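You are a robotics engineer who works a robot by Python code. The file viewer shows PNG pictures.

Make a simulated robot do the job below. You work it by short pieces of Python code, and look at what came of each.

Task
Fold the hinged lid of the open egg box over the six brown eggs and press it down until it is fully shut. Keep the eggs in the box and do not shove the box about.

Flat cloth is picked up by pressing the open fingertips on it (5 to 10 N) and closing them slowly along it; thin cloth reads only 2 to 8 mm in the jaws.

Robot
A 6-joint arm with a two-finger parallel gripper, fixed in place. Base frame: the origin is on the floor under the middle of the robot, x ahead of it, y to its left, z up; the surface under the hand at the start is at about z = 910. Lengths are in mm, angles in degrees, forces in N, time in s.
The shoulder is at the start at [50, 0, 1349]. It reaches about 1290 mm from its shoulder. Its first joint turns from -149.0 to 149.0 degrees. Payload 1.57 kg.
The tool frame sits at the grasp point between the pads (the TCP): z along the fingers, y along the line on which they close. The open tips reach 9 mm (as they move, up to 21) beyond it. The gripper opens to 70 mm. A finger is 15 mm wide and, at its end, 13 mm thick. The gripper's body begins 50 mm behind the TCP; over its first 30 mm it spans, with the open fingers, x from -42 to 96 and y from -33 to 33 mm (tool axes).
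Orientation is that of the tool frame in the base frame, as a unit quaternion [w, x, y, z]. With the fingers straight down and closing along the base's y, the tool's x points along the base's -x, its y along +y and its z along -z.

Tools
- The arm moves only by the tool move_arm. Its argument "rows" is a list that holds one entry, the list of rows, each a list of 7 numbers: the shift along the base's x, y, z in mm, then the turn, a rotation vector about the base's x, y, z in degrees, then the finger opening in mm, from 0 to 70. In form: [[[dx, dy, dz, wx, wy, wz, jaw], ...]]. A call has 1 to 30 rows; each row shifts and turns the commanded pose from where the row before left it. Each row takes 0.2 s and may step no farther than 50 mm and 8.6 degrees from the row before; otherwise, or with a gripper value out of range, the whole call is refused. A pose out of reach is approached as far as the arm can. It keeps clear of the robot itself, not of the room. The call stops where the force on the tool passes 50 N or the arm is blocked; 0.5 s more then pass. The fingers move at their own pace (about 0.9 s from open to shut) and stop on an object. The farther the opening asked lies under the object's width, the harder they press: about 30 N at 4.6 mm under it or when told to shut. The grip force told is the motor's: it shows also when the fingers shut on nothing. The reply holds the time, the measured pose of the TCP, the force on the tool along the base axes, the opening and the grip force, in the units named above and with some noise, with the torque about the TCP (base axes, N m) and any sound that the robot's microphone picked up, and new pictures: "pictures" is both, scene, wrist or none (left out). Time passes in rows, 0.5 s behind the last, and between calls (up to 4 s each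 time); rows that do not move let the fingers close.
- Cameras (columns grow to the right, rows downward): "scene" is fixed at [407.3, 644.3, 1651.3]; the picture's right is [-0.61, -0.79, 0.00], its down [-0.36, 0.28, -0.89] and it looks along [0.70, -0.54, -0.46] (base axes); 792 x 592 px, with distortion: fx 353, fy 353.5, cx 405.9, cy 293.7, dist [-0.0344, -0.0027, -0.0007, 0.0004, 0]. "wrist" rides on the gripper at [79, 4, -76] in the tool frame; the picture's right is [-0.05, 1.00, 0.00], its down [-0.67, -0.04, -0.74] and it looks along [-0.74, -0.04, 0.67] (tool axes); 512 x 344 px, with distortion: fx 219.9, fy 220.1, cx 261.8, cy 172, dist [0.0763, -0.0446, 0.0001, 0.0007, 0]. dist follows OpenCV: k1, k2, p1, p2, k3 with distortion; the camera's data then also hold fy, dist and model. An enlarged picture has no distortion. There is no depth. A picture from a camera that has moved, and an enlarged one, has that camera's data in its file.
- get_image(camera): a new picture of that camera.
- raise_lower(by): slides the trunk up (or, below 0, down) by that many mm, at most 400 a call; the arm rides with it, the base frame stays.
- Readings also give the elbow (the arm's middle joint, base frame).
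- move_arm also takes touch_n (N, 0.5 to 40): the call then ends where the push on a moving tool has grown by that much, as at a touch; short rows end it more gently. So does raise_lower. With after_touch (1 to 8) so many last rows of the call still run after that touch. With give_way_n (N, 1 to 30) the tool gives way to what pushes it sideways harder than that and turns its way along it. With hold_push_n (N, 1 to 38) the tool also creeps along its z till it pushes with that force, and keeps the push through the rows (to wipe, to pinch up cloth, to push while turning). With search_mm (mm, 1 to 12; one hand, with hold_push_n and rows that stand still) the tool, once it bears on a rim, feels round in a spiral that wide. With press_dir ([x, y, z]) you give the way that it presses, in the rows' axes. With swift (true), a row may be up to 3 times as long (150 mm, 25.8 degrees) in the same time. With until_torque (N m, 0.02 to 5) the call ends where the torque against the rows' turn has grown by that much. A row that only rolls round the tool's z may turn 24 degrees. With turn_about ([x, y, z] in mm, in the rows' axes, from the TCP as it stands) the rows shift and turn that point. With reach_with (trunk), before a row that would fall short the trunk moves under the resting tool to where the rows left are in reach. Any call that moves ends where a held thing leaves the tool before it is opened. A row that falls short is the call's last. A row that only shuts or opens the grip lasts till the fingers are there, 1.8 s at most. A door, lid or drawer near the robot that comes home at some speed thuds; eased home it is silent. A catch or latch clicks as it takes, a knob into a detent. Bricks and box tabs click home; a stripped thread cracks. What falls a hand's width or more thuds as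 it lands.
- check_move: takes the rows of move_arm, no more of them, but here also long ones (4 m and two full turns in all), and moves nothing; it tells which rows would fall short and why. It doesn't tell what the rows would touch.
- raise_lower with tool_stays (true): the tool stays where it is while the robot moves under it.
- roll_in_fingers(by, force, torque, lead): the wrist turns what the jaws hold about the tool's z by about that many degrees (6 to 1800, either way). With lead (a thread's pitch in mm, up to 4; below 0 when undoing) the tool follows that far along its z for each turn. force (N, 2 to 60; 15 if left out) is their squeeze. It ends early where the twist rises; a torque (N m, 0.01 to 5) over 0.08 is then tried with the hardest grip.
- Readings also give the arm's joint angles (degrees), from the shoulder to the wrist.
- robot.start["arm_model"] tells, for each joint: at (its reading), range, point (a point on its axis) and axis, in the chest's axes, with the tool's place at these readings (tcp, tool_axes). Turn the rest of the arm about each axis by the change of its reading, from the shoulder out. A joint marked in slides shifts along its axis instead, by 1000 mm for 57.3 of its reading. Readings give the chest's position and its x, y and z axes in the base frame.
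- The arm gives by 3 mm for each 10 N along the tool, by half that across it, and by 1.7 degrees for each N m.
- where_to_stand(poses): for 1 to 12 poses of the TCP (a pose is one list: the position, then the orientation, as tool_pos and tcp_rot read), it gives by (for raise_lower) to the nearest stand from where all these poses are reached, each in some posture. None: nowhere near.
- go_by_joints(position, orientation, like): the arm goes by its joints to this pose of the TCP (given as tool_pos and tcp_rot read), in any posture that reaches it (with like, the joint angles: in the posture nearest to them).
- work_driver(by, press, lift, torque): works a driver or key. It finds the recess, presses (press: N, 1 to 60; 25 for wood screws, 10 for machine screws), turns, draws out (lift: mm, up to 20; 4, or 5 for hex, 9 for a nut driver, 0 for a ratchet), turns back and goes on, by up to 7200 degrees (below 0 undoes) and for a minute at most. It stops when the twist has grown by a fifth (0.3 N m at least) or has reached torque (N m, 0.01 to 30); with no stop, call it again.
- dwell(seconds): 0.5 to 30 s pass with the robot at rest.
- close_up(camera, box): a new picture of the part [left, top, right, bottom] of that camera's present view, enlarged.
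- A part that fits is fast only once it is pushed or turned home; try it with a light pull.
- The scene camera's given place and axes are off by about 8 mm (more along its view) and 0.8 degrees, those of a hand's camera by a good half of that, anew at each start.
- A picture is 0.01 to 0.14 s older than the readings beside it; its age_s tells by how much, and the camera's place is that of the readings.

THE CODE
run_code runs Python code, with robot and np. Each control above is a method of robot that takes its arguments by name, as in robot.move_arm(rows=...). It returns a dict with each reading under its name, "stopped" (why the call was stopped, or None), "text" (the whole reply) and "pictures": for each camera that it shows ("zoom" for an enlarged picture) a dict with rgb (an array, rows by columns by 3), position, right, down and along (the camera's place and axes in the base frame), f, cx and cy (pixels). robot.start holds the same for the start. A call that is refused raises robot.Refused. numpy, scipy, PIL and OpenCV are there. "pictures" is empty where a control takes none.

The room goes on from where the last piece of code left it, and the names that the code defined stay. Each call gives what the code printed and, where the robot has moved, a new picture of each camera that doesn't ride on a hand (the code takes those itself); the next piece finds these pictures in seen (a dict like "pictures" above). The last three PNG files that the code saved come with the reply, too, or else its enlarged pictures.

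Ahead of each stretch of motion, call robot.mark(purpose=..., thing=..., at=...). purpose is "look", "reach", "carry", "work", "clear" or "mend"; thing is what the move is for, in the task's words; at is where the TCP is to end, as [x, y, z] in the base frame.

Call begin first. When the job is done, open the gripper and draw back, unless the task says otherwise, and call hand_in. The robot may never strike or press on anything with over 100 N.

Request:
begin()

```text
The code runs in /workdir/runs/start0.
clock: 0.0
tool_pos: [554.2, -516.4, 1162.3]
tcp_rot: [0.0, 0.0, 1.0, 0.0]
wrist_force: [-0.2, -0.8, 0.4]
moment: [0.03, 0.02, 0.0]
width: 69.4
grasp_force: 0.1
joint angles: [45.7, 0.0, 6.9, 6.9, 0.0, -90.0, -45.7]
elbow: [484.7, -443.0, 1350.7]
trunk travel left (down, up): [-844.0, 126.0]
chest position: [-0.0, -0.4, 1348.6]
chest axes: [[1.0, 0.0, -0.0001], [0.0, 1.0, 0.0], [0.0001, 0.0, 1.0]]
at 0 s; pictures: scene
```

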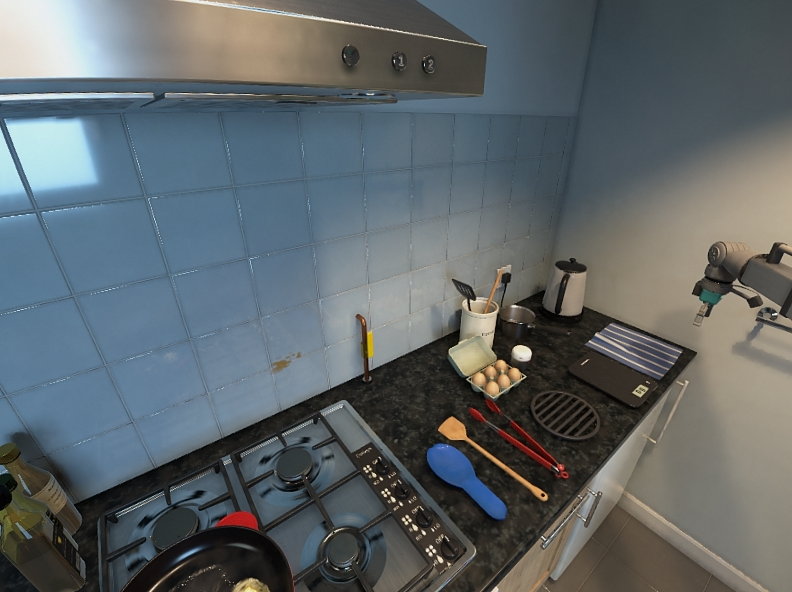

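```python
print(robot.start.keys())
print(robot.start['arm_model'])
r=robot.close_up(camera='scene',box=[430,310,550,410])
z=r['pictures']['zoom']
print({k:v for k,v in z.items() if k!='rgb'}, z['rgb'].shape)
from PIL import Image
Image.fromarray(z['rgb']).save('z0.png')
z0=z
r=robot.get_image(camera='wrist')
w0=r['pictures']['wrist']
Image.fromarray(w0['rgb']).save('w0.png')
print({k:v for k,v in w0.items() if k!='rgb'})
r=robot.close_up(camera='scene',box=[400,240,640,440])
Image.fromarray(r['pictures']['zoom']['rgb']).save('z1.png')
z1=r['pictures']['zoom']
```

```text
dict_keys(['stopped', 'text', 'clock', 'tool_pos', 'tcp_rot', 'wrist_force', 'moment', 'width', 'grasp_force', 'joint angles', 'elbow', 'trunk travel left (down, up)', 'chest position', 'chest axes', 'pictures', 'arm_model'])
{'at': [45.74, 0.0, 6.92, 6.92, 0.0, -90.0, -45.75], 'range': [[-147.0, 147.0], [0.0, 0.0], [0.0, 18.0], [0.0, 18.0], [-164.0, 164.0], [-115.0, 115.0], [-172.0, 172.0]], 'point': [[49.9, 0.0, -109.8], [49.9, 0.0, 0.2], [385.4, -344.3, 0.2], [483.7, -445.1, 0.2], [483.7, -445.1, 0.2], [553.4, -516.8, 0.2], [553.5, -516.8, -64.8]], 'axis': [[0.0001, 0.0, -1.0], [0.0, 0.0, 0.0], [0.6979, -0.7162, 0.0001], [0.6979, -0.7162, 0.0001], [0.6979, -0.7162, 0.0001], [-0.7162, -0.6979, 0.0], [0.0, -0.0001, -1.0]], 'slides': [False, False, True, True, False, False, False], 'tcp': [553.5, -516.8, -185.9], 'tool_axes': [[-1.0, 0.0, 0.0], [-0.0001, 1.0, -0.0001], [0.0, -0.0001, -1.0]]}
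{'position': array([ 407.3,  644.3, 1651.3]), 'right': array([-0.6131, -0.79  ,  0.    ]), 'down': array([-0.3626,  0.2814, -0.8884]), 'along': array([ 0.7019, -0.5447, -0.459 ]), 'f': 2052.0, 'cx': -96.9, 'cy': -94.6, 'age_s': 0.097} (588, 792, 3)
{'position': array([ 474.3, -512.1, 1239.6]), 'right': array([ 5.390e-02,  9.986e-01, -7.000e-04]), 'down': array([ 0.666 , -0.0355,  0.7451]), 'along': array([ 0.7441, -0.0407, -0.6669]), 'f': 219.9, 'cx': 261.8, 'cy': 172.0, 'fy': 220.1, 'dist': array([ 0.0763, -0.0446,  0.0001,  0.0007,  0.    ]), 'model': 'radial', 'age_s': 0.079}
at 0 s; pictures: z0.png, w0.png, z1.png
```

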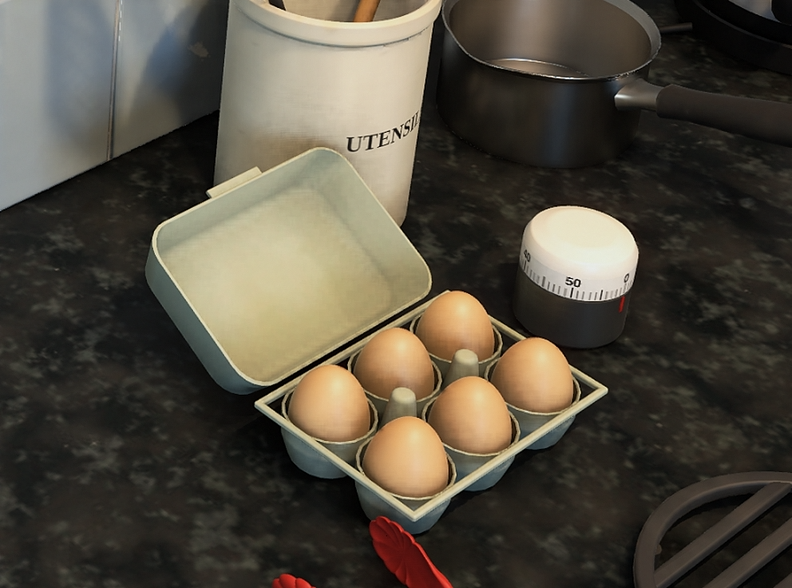

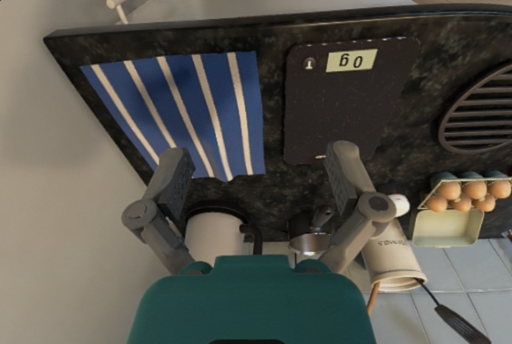

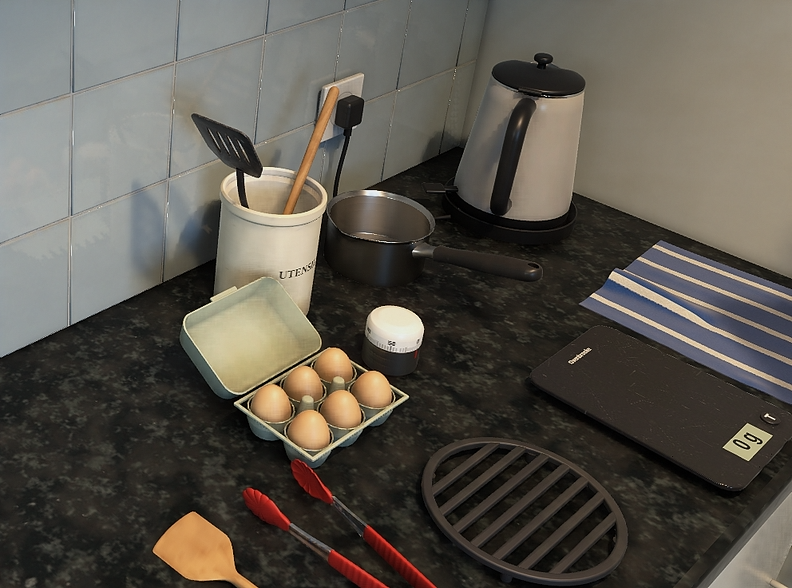

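```python
r=robot.close_up(camera='wrist',box=[392,160,512,260])
zw=r['pictures']['zoom']
print({k:v for k,v in zw.items() if k!='rgb'}, zw['rgb'].shape)
Image.fromarray(zw['rgb']).save('zw.png')
import cv2
def ray(p,u,v):
    if 'dist' in p:
        K=np.array([[p['f'],0,p['cx']],[0,p['fy'],p['cy']],[0,0,1]])
        x,y=cv2.undistortPoints(np.array([[[u,v]]],float),K,np.array(p['dist']))[0,0]
    else:
        x=(u-p['cx'])/p['f'];y=(v-p['cy'])/p['f']
    d=p['along']+x*p['right']+y*p['down']
    return np.array(p['position']),d/np.linalg.norm(d)
def atz(p,u,v,z):
    o,d=ray(p,u,v);return o+d*(z-o[2])/d[2]
def proj(p,P):
    P=np.atleast_2d(P)-p['position']
    c=np.stack([P@p['right'],P@p['down'],P@p['along']],1)
    if 'dist' in p:
        K=np.array([[p['f'],0,p['cx']],[0,p['fy'],p['cy']],[0,0,1]])
        return cv2.projectPoints(c,np.zeros(3),np.zeros(3),K,np.array(p['dist']))[0][:,0]
    return np.stack([c[:,0]/c[:,2]*p['f']+p['cx'],c[:,1]/c[:,2]*p['f']+p['cy']],1)
def tri(*obs):
    A=np.zeros((3,3));b=np.zeros(3);rs=[]
    for p,u,v in obs:
        o,d=ray(p,u,v);M=np.eye(3)-np.outer(d,d);A+=M;b+=M@o;rs.append((o,M))
    X=np.linalg.solve(A,b)
    return X,[round(float(np.linalg.norm(M@(X-o))),1) for o,M in rs]
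np.set_printoptions(precision=1,suppress=True)
for n,uv in dict(hl=(255,403),hr=(448,291),fl=(414,519),fr=(607,389)).items():
    print(n,atz(z0,*uv,945))
Image.fromarray(z0['rgb']).crop((130,130,630,550)).resize((1250,1050),Image.LANCZOS).save('z0b.png')
```

```text
{'position': array([ 474.3, -512.1, 1239.6]), 'right': array([ 5.390e-02,  9.986e-01, -7.000e-04]), 'down': array([ 0.666 , -0.0355,  0.7451]), 'along': array([ 0.7441, -0.0407, -0.6669]), 'f': 777.1, 'cx': -400.2, 'cy': 41.4, 'age_s': 0.079} (346, 512, 3)
hl [940.2   3.4 945. ]
hr [ 938.7 -147.4  945. ]
fl [837.    3.7 945. ]
fr [ 836.5 -147.6  945. ]
at 0 s; pictures: zw.png, z0b.png
```

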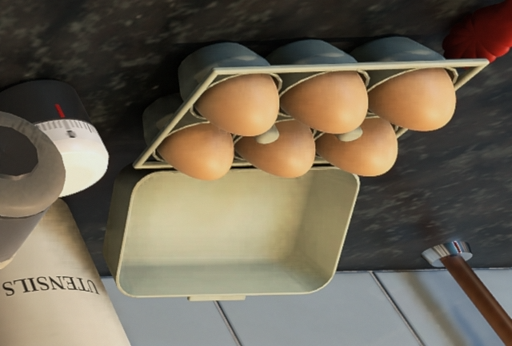

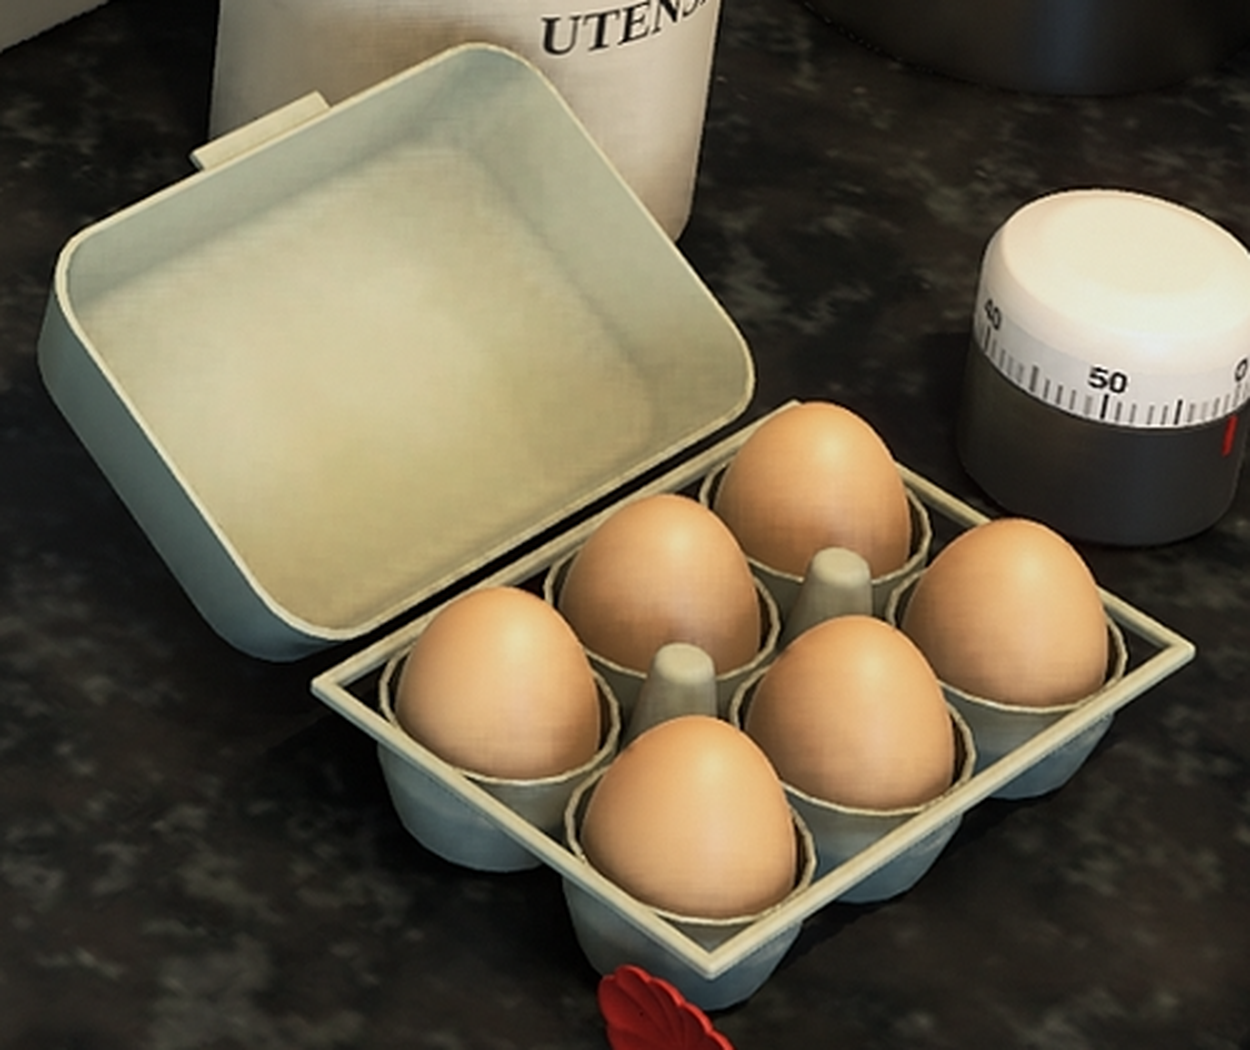

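```python
for n,a,b in [('fr',(607,389),(215,68)),('fl',(414,519),(489,60)),('hr',(448,291),(134,166)),('tabR',(257,167),(188,300)),('tabL',(207,193),(245,299))]:
    print(n,tri((z0,*a),(zw,*b)))
# lid side edge intersect with y plane
def aty(p,u,v,y):
    o,d=ray(p,u,v);return o+d*(y-o[1])/d[1]
for uv in [(153,250),(190,305),(235,370)]: print('left rim',aty(z0,*uv,3))
for uv in [(345,158),(385,210),(428,266)]: print('right rim',aty(z0,*uv,-147))
for uv in [(146,278),(180,335),(215,382)]: print('left top',aty(z0,*uv,-3))
print('wall',atz(z0,0,211,910),atz(z0,215,110,910), atz(z1,0,357,910),atz(z1,455,147,910))
print('crock base',atz(z0,405,222,910))
print('timer',atz(z0,570,320,910))
print(robot.start['text'])
Image.fromarray(zw['rgb']).resize((1280,865),Image.LANCZOS).save('zwb.png')
r=robot.close_up(camera='scene',box=[660,220,792,350])
Image.fromarray(r['pictures']['zoom']['rgb']).save('g.png'); zg=r['pictures']['zoom']
```

```text
fr (array([ 847.7, -162.1,  936.8]), [5.5, 5.5])
fl (array([847. ,  -6.3, 938.4]), [5.3, 5.3])
hr (array([ 952.3, -163. ,  937.3]), [6.5, 6.5])
tabR (array([1049. , -106.1,  992.9]), [7.0, 7.0])
tabL (array([1048.6,  -65.5,  993.1]), [7.1, 7.1])
left rim [1019.1    3.   994.3]
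left rim [990.1   3.  976.2]
left rim [955.8   3.  955.9]
right rim [1018.3 -147.   990.1]
right rim [ 986.7 -147.   972.2]
right rim [ 953.5 -147.   953.3]
left top [1028.5   -3.   967.4]
left top [1000.9   -3.   946.5]
left top [973.7  -3.  932.8]
wall [1183.3  -32.8  910. ] [1182.4 -217.7  910. ] [1186.1  126.7  910. ] [1175.  -761.5  910. ]
crock base [1024.1 -219.4  910. ]
timer [ 905.8 -220.2  910. ]
clock: 0.0
tool_pos: [554.2, -516.4, 1162.3]
tcp_rot: [0.0, 0.0, 1.0, 0.0]
wrist_force: [-0.2, -0.8, 0.4]
moment: [0.03, 0.02, 0.0]
width: 69.4
grasp_force: 0.1
joint angles: [45.7, 0.0, 6.9, 6.9, 0.0, -90.0, -45.7]
elbow: [484.7, -443.0, 1350.7]
trunk travel left (down, up): [-844.0, 126.0]
chest position: [-0.0, -0.4, 1348.6]
chest axes: [[1.0, 0.0, -0.0001], [0.0, 1.0, 0.0], [0.0001, 0.0, 1.0]]
at 0 s; pictures: zwb.png, g.png
```

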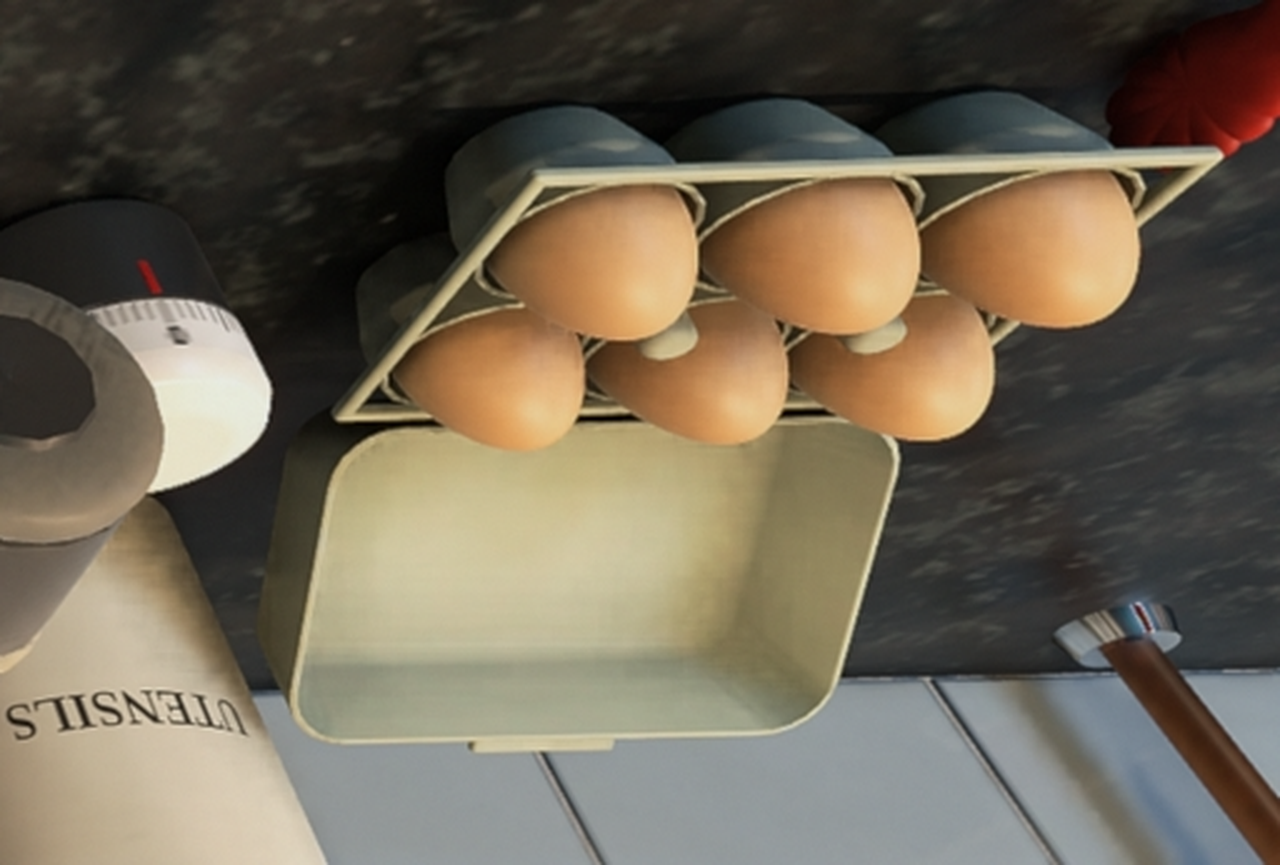

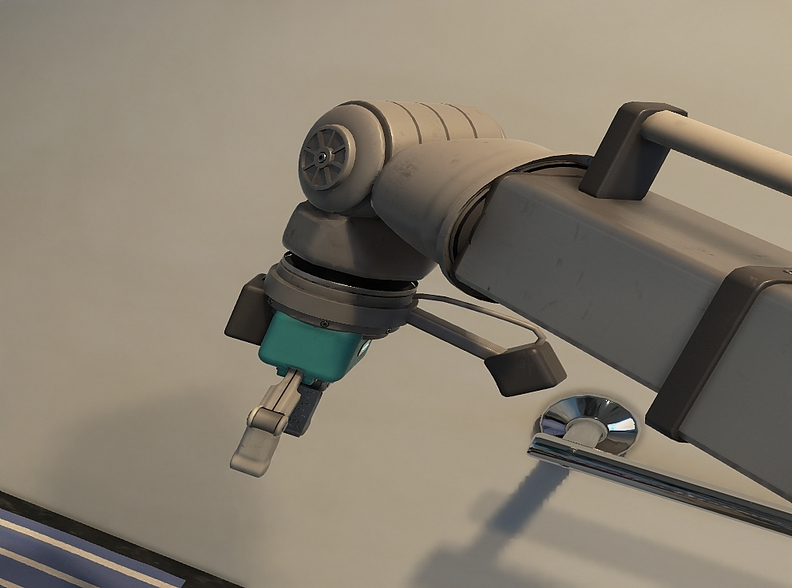

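```python
r=robot.close_up(camera='wrist',box=[340,220,512,344]); zw2=r['pictures']['zoom']
Image.fromarray(zw2['rgb']).resize((zw2['rgb'].shape[1]*2,zw2['rgb'].shape[0]*2),Image.LANCZOS).save('zw2.png')
r=robot.close_up(camera='scene',box=[420,255,540,355]); z2=r['pictures']['zoom']
Image.fromarray(z2['rgb']).save('z2.png')
print(zw2['rgb'].shape)
# wrist geometry scale
for P in [(554,-516,1162),(554,-516,1283),(554,-516,1348.6),(484.7,-443,1350)]:
    print(P,proj(zg,np.array(P,float)))
print(zg['f']/np.dot(np.array([554,-516,1283])-zg['position'],zg['along']))
```

```text
(346, 512, 3)
(554, -516, 1162) [[272.5 418.5]]
(554, -516, 1283) [[352.8 243.5]]
(554, -516, 1348.6) [[400.6 139.3]]
(484.7, -443, 1350) [[534.1 203.4]]
1.6779239148835403
at 0 s; pictures: zw2.png, z2.png
```

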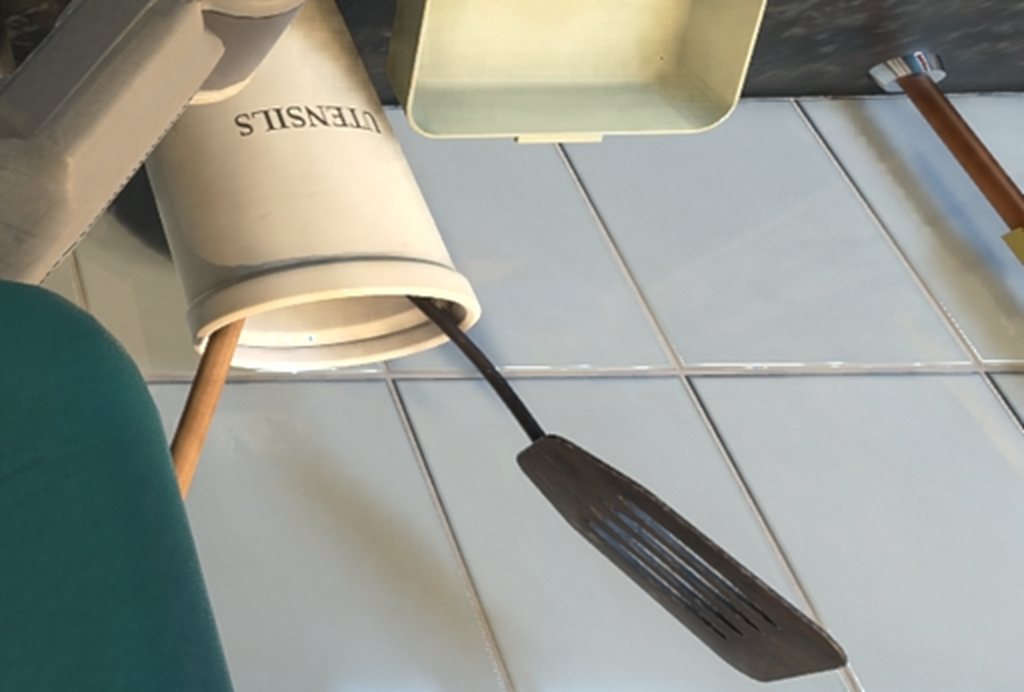

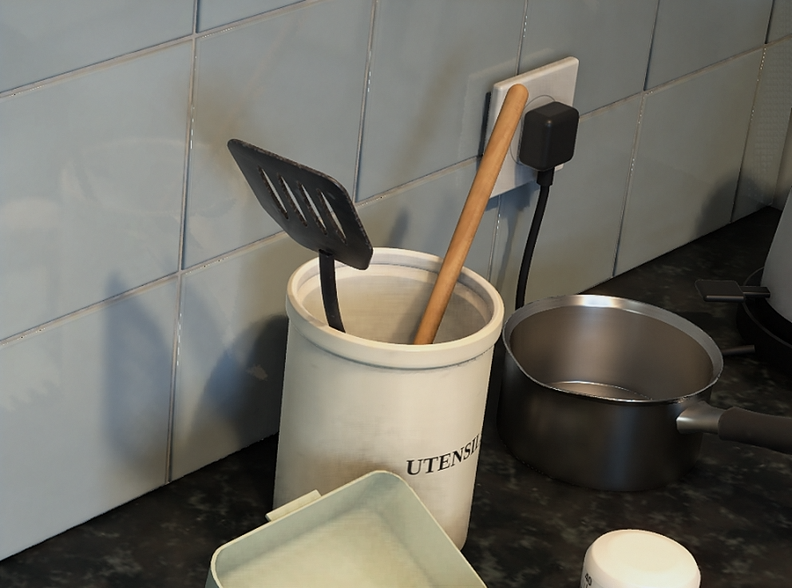

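```python
for n,a,b in [('neck',(326,253),(539/2,438/2)),('tipfar',(231,141),(845/2,662/2)),('tipnear',(340,185),(752/2,680/2)),('tipfar alt',(231,141),(752/2,680/2)),('tipnear alt',(340,185),(845/2,662/2)),('near base',(366,268),(519/2,458/2)),('near base alt',(366,268),(553/2,436/2)),
  ('tile',(181,272),(682/2,372/2)),('tile base',(169,482),(795/2,100/2)),('tile alt',(181,272),(390/2,376/2)),('tile alt2',(181,272),(983/2,368/2))]:
    print(n,tri((z2,*a),(zw2,*b)))
print(tri((z2,395,298),(zw2,337/2,330/2)))
for uv in [(287,295),(503,310),(395,350),(395,248),(320,338)]: print(atz(z2,*uv,1065))
```

```text
neck (array([1084.6, -138.9, 1115.1]), [4.2, 4.2])
tipfar (array([1088. ,  -61.5, 1198.6]), [1.2, 1.2])
tipnear (array([1056.1, -112.7, 1189.8]), [16.5, 16.5])
tipfar alt (array([1108. ,  -82.6, 1194.9]), [7.6, 7.6])
tipnear alt (array([1039.1,  -92.5, 1193.3]), [8.2, 8.2])
near base (array([1069.6, -155.3, 1116.9]), [13.3, 13.3])
near base alt (array([1061.2, -145.6, 1116.5]), [6.9, 6.9])
tile (array([1110. ,  -54.2, 1100.5]), [13.4, 13.4])
tile base (array([1041.9,    6.7, 1011.3]), [25.0, 25.0])
tile alt (array([1193.3, -134.6, 1060.8]), [6.9, 6.9])
tile alt2 (array([1043.6,    7.8, 1131.8]), [29.2, 29.2])
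(array([1087.3, -205.6, 1065.8]), [7.3, 7.3])
[1119.1 -148.6 1065. ]
[1030.7 -233.8 1065. ]
[1038.4 -150.7 1065. ]
[1120.  -242.7 1065. ]
[1073.1 -127.5 1065. ]
at 0 s; pictures: none, as the robot has not moved
```

```python
from scipy.spatial.transform import Rotation as R, Slerp
from scipy.interpolate import CubicSpline, PchipInterpolator
s0=robot.start['pictures']['scene']
print('pipe',tri((s0,367,379),(zw2,907/2,72/2)),atz(s0,367,379,910))
pb=atz(s0,367,379,910); print('pipe top',aty(s0,362,317,pb[1]),'lever',aty(s0,371,335,pb[1]))
def ori(beta,side):
    b=np.radians(beta);s=np.radians(side)
    x=np.array([-np.cos(b),0,np.sin(b)])
    z=np.array([0,-np.sin(s),0])+np.cos(s)*np.array([-np.sin(b),0,-np.cos(b)])
    return R.from_matrix(np.stack([x,np.cross(z,x),z],1))
def q2R(q): return R.from_quat([q[1],q[2],q[3],q[0]])
cmdP=np.array(robot.start['tool_pos'],float); cmdR=q2R(robot.start['tcp_rot'])
def mkrows(poses,jaw,P=None,Q=None):
    P=cmdP if P is None else P; Q=cmdR if Q is None else Q
    rows=[]
    for p,q in poses:
        rows.append([*map(float,np.array(p)-P),*map(float,(q*Q.inv()).as_rotvec(degrees=True)),float(jaw)])
        P=np.array(p,float);Q=q
    return rows
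A=np.array([965,25,1085.])
N=20
t=np.arange(1,N+1)/N
def ease(t,a=0.2):
    t=np.asarray(t);v=1/(1-a)
    return np.where(t<a,v*t*t/(2*a),np.where(t>1-a,1-v*(1-t)**2/(2*a),v*(t-a/2)))
s=ease(t)
C=np.array([730,-90,1140.])
poses=[((1-k)**2*cmdP+2*k*(1-k)*C+k*k*A,ori(22*k,33*k)) for k in s]
rows=mkrows(poses,0)
print(np.array(rows))
more=[(np.array([1070,0,1020.]),ori(22,33)),(np.array([1065,-45,960.]),ori(22,33)),(np.array([990,-45,1045.]),ori(10,33)),(np.array([865,-80,995.]),ori(0,0))]
print(robot.check_move(rows=[mkrows(poses+more,0)])['text'])
for p,q in more: print(p,p+q.apply([0,0,-186]))
```

```text
pipe (array([1160.5,  214.8,  912. ]), [3.9, 3.9]) [1157.3  216.2  910. ]
pipe top [1162.1  216.2 1133.3] lever [1118.4  216.2 1095.5]
[[ 2.8  6.6 -0.4 -0.3  0.2  0.   0. ]
 [ 8.3 19.7 -1.1 -0.8  0.5  0.   0. ]
 [14.  32.1 -1.9 -1.3  0.9  0.   0. ]
 [19.9 43.3 -2.8 -1.8  1.2  0.1  0. ]
 [23.1 47.2 -3.4 -2.1  1.4  0.1  0. ]
 [23.6 44.8 -3.7 -2.1  1.4  0.2  0. ]
 [24.1 42.4 -3.9 -2.1  1.4  0.2  0. ]
 [24.5 39.9 -4.2 -2.   1.4  0.3  0. ]
 [25.  37.5 -4.4 -2.   1.4  0.3  0. ]
 [25.4 35.1 -4.7 -2.   1.4  0.4  0. ]
 [25.9 32.6 -5.  -2.   1.4  0.4  0. ]
 [26.4 30.2 -5.2 -2.   1.4  0.5  0. ]
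 [26.8 27.8 -5.5 -2.   1.4  0.5  0. ]
 [27.3 25.3 -5.7 -2.   1.4  0.6  0. ]
 [27.8 22.9 -6.  -2.   1.4  0.6  0. ]
 [28.2 20.5 -6.2 -2.   1.4  0.7  0. ]
 [25.1 15.9 -5.7 -1.7  1.2  0.6  0. ]
 [18.1 10.2 -4.2 -1.2  0.9  0.5  0. ]
 [11.   5.7 -2.5 -0.7  0.5  0.3  0. ]
 [ 3.7  1.8 -0.9 -0.2  0.2  0.1  0. ]]
would fall short: row 3, 4, 5, 6, 7, 8, 9, 10, 11, 12, 13, 14, 15, 16, 17, 18, 19, 20, 21, 22, 23, 24 (row 3: the arm can't take that pose from this posture; short by 23.0 mm and 1.0 degrees; no clear posture reaches the last pose from here; with reach_with the robot looks for a place from which the rows are in reach)
[1070.    0. 1020.] [1128.4  101.3 1164.6]
[1065.  -45.  960.] [1123.4   56.3 1104.6]
[ 990.  -45. 1045.] [1017.1   56.3 1198.6]
[865. -80. 995.] [ 865.  -80. 1181.]
at 0 s; pictures: scene
```

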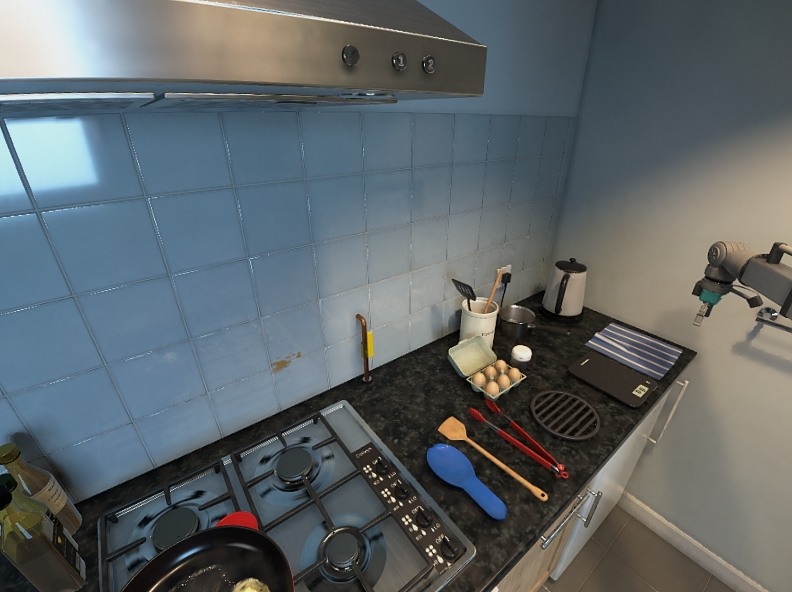

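```python
def ck(rows): print(np.array(rows)[:3].tolist(),'->',robot.check_move(rows=[rows])['text'])
ck([[50,0,0,0,0,0,0]])
ck([[0,50,0,0,0,0,0]])
ck([[0,0,-50,0,0,0,0]])
ck([[0,0,-150,0,0,0,0]])
ck([[0,0,0,0,10,0,0]])
ck([[0,0,0,-20,0,0,0]])
ck([[300,450,0,0,0,0,0]])
ck([[300,450,-100,0,0,0,0]])
ck([[300,450,-100,0,0,0,0],[0,0,0,-30,0,0,0],[0,0,0,0,10,0,0],[0,0,0,0,10,0,0]])
def pq(p,q):
    x,y,z,w=q.as_quat(); return [*map(float,p),float(w),float(x),float(y),float(z)]
for p,q in more: print(robot.where_to_stand(poses=[pq(p,q)])['text'])
```

```text
[[50, 0, 0, 0, 0, 0, 0]] -> every row is in reach
[[0, 50, 0, 0, 0, 0, 0]] -> every row is in reach
[[0, 0, -50, 0, 0, 0, 0]] -> would fall short: row 1 (row 1: the arm can't take that pose from this posture; short by 50.0 mm and 0.0 degrees; the last pose is in reach with the trunk moved by -50.0 mm; with reach_with the robot looks for a place from which the rows are in reach)
[[0, 0, -150, 0, 0, 0, 0]] -> would fall short: row 1 (row 1: the arm can't take that pose from this posture; short by 150.0 mm and 0.0 degrees; the last pose is in reach with the trunk moved by -150.0 mm; with reach_with the robot looks for a place from which the rows are in reach)
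[[0, 0, 0, 0, 10, 0, 0]] -> every row is in reach
[[0, 0, 0, -20, 0, 0, 0]] -> would fall short: row 1 (row 1: the arm can't take that pose from this posture; short by 1.0 mm and 13.0 degrees; no clear posture reaches the last pose from here; it does with the tool turned by [15.0, 0.0, 0.0] degrees about the base axes; with reach_with the robot looks for a place from which the rows are in reach)
[[300, 450, 0, 0, 0, 0, 0]] -> every row is in reach
[[300, 450, -100, 0, 0, 0, 0]] -> would fall short: row 1 (row 1: the arm can't take that pose from this posture; short by 540.0 mm and 0.0 degrees; the last pose is in reach with the trunk moved by -100.0 mm; with reach_with the robot looks for a place from which the rows are in reach)
[[300, 450, -100, 0, 0, 0, 0], [0, 0, 0, -30, 0, 0, 0], [0, 0, 0, 0, 10, 0, 0]] -> would fall short: row 1, 2, 3, 4 (row 1: the arm can't take that pose from this posture; short by 540.0 mm and 0.0 degrees; no clear posture reaches the last pose from here; with reach_with the robot looks for a place from which the rows are in reach)
by: None
by: None
by: None
by: None
at 0 s; pictures: scene
```

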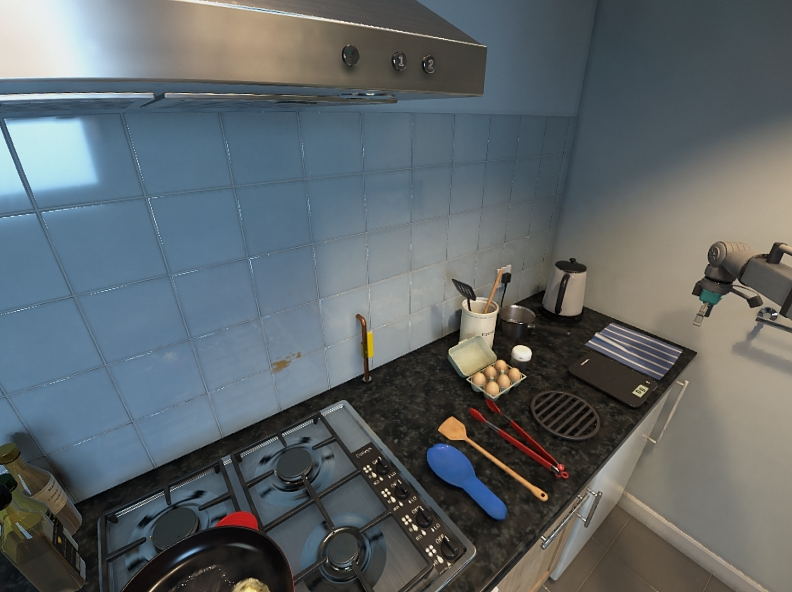

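```python
r=robot.close_up(camera='scene',box=[310,300,430,390]); z3=r['pictures']['zoom']
Image.fromarray(z3['rgb']).save('z3.png')
r=robot.close_up(camera='scene',box=[680,232,792,332]); zg2=r['pictures']['zoom']
im=zg2['rgb'].copy()
W=np.array([553.4,-516.8,1348.8]);ax=np.array([.7162,.6979,0]);rad=np.array([.6979,-.7162,0])
for k in (-70,0,70):
    pts=proj(zg2,np.array([W+k*ax+35*(np.cos(a)*rad+np.sin(a)*np.array([0,0,1])) for a in np.linspace(0,6.283,30)]))+[7,13]
    cv2.polylines(im,[pts.astype(np.int32)],False,(255,0,0),1)
Image.fromarray(im).save('g2.png')
```

```text
at 0 s; pictures: z3.png, g2.png
```

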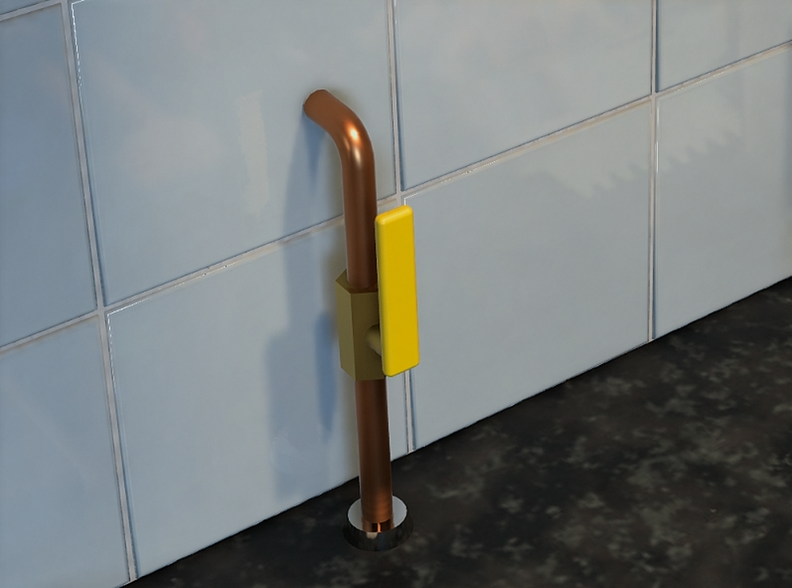

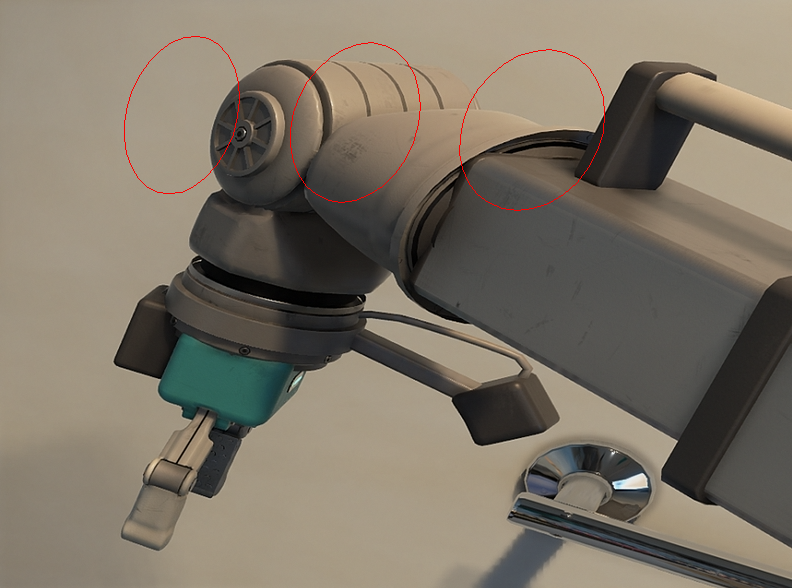

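```python
LW=186.1
def fromW(W,q): return (np.array(W,float)+q.apply([0,0,LW]),q)
W0=cmdP+cmdR.apply([0,0,-LW]); print(W0)
W1=np.array([860,0,W0[2]]); Cc=np.array([640,-130,W0[2]])
N=22; s=ease(np.arange(1,N+1)/N,0.18)
kk=np.linspace(0,1,400); curve=((1-kk)**2)[:,None]*W0+(2*kk*(1-kk))[:,None]*Cc+(kk**2)[:,None]*W1
al=np.r_[0,np.cumsum(np.linalg.norm(np.diff(curve,axis=0),axis=1))]; al/=al[-1]
poses=[fromW([np.interp(k,al,curve[:,i]) for i in range(3)],ori(10*k,16*k)) for k in s]
rows=mkrows(poses,0)
c=robot.check_move(rows=[rows])['text']; print(c, np.linalg.norm(np.array(rows)[:,:3],axis=1).max())
if c.startswith('every'):
    robot.mark(purpose='reach',thing='lid of the egg box',at=[float(v) for v in poses[-1][0]])
    r=robot.move_arm(rows=[rows],pictures='both'); print(r['text'])
    cmdP,cmdR=poses[-1]; print(cmdP)
    w1=r['pictures']['wrist']; r1=r
    Image.fromarray(w1['rgb']).resize((1536,1032),Image.LANCZOS).save('w1.png')
```

```text
[ 554.2 -516.4 1348.4]
every row is in reach 31.167967868555568
clock: 4.8
tool_pos: [828.5, -50.5, 1171.8]
tcp_rot: [-0.087, -0.012, 0.986, -0.141]
wrist_force: [0.5, -0.1, -0.4]
moment: [-0.01, 0.03, 0.02]
width: 0.0
grasp_force: 22.6
joint angles: [0.0, 0.0, 9.5, 9.5, -16.4, -99.6, -2.6]
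elbow: [762.4, -0.4, 1349.6]
joints allow a turn about the tool's z of: [170.0, -170.0]
trunk travel left (down, up): [-844.0, 126.0]
chest position: [-0.0, -0.5, 1348.1]
chest axes: [[1.0, 0.0, -0.0001], [0.0, 1.0, 0.0001], [0.0001, -0.0001, 1.0]]
[ 828.9  -51.3 1172.2]
at 5 s; pictures: scene, w1.png
```

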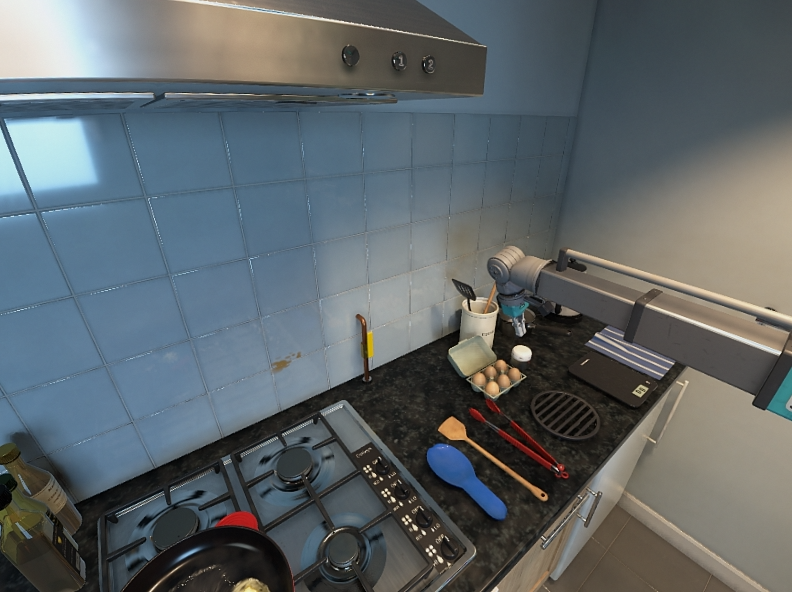

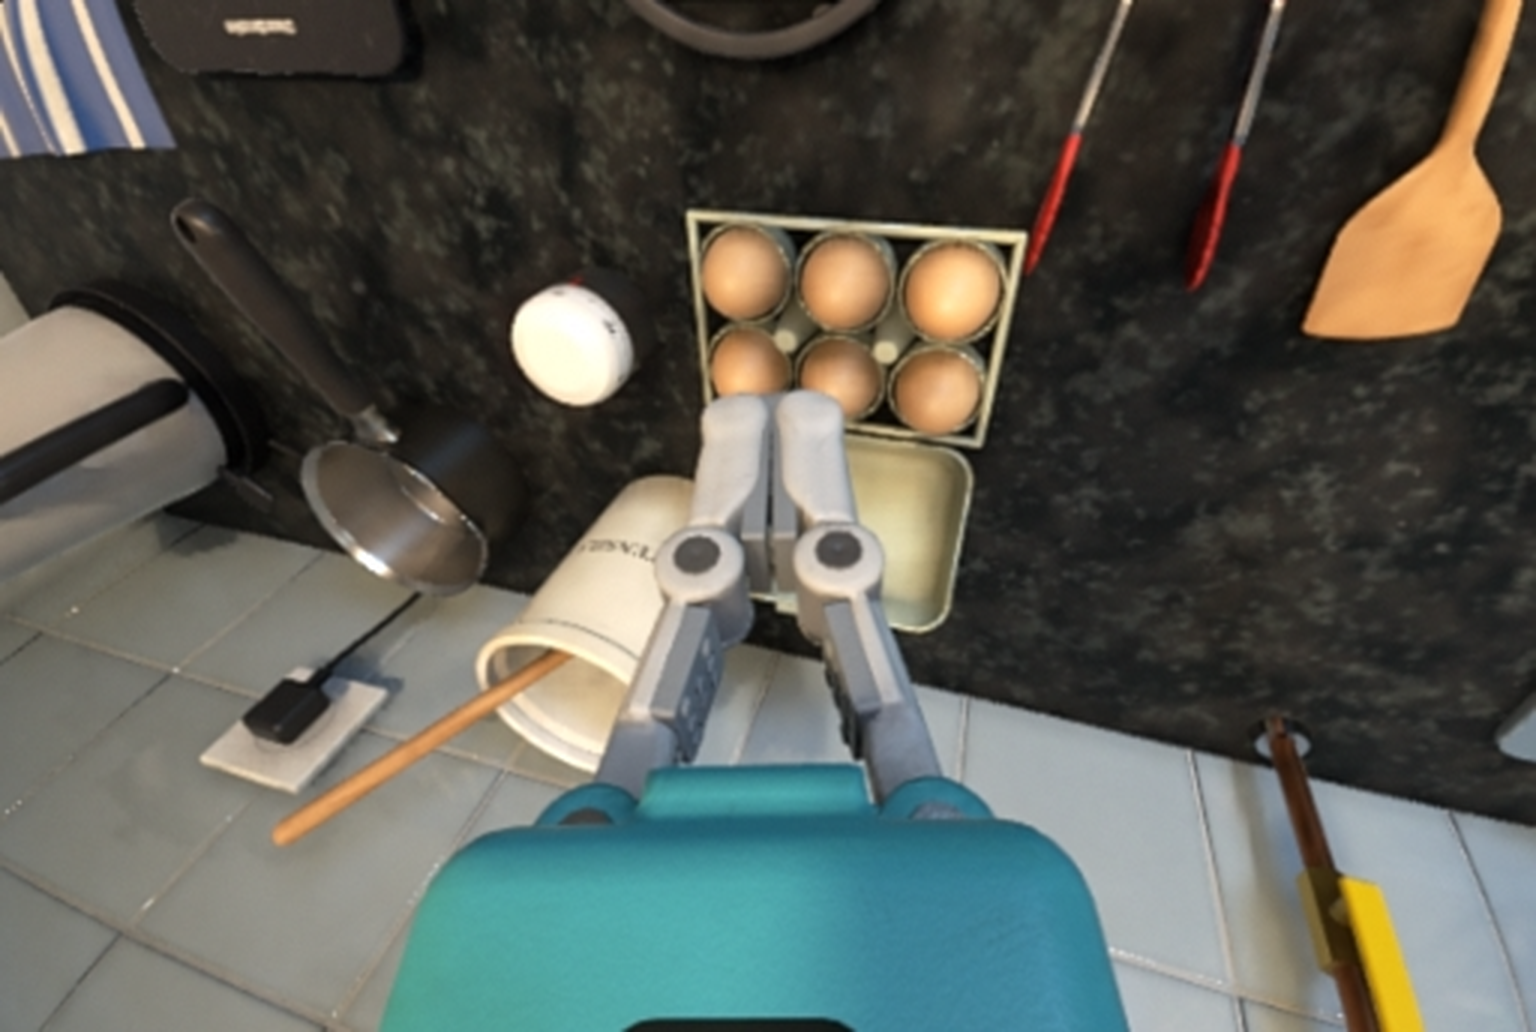

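```python
r=robot.close_up(camera='wrist',box=[200,55,380,225]); zw3=r['pictures']['zoom']
print(zw3['rgb'].shape)
Image.fromarray(zw3['rgb']).resize((zw3['rgb'].shape[1]*3,zw3['rgb'].shape[0]*3),Image.LANCZOS).save('zw3.png')
r=robot.close_up(camera='scene',box=[440,240,572,345]); z4=r['pictures']['zoom']
im=z4['rgb'].copy()
Q=q2R(r1['tcp_rot']);P=np.array(r1['tool_pos'])
for d in [(0,0,0),(0,0,21),(0,0,-186),(79,4,-76),(0,47,-186)]:
    uv=proj(z4,P+Q.apply(d))[0]; print(d,uv); cv2.circle(im,tuple(int(round(v)) for v in uv),2,(255,0,0),-1)
Image.fromarray(im).resize((im.shape[1]*2,im.shape[0]*2),Image.LANCZOS).save('z4.png')
```

```text
(346, 512, 3)
(0, 0, 0) [473.6 470.6]
(0, 0, 21) [481.4 506.2]
(0, 0, -186) [395.7 117.6]
(79, 4, -76) [601.7 382.3]
(0, 47, -186) [324.7 175.3]
at 5 s; pictures: zw3.png, z4.png
```

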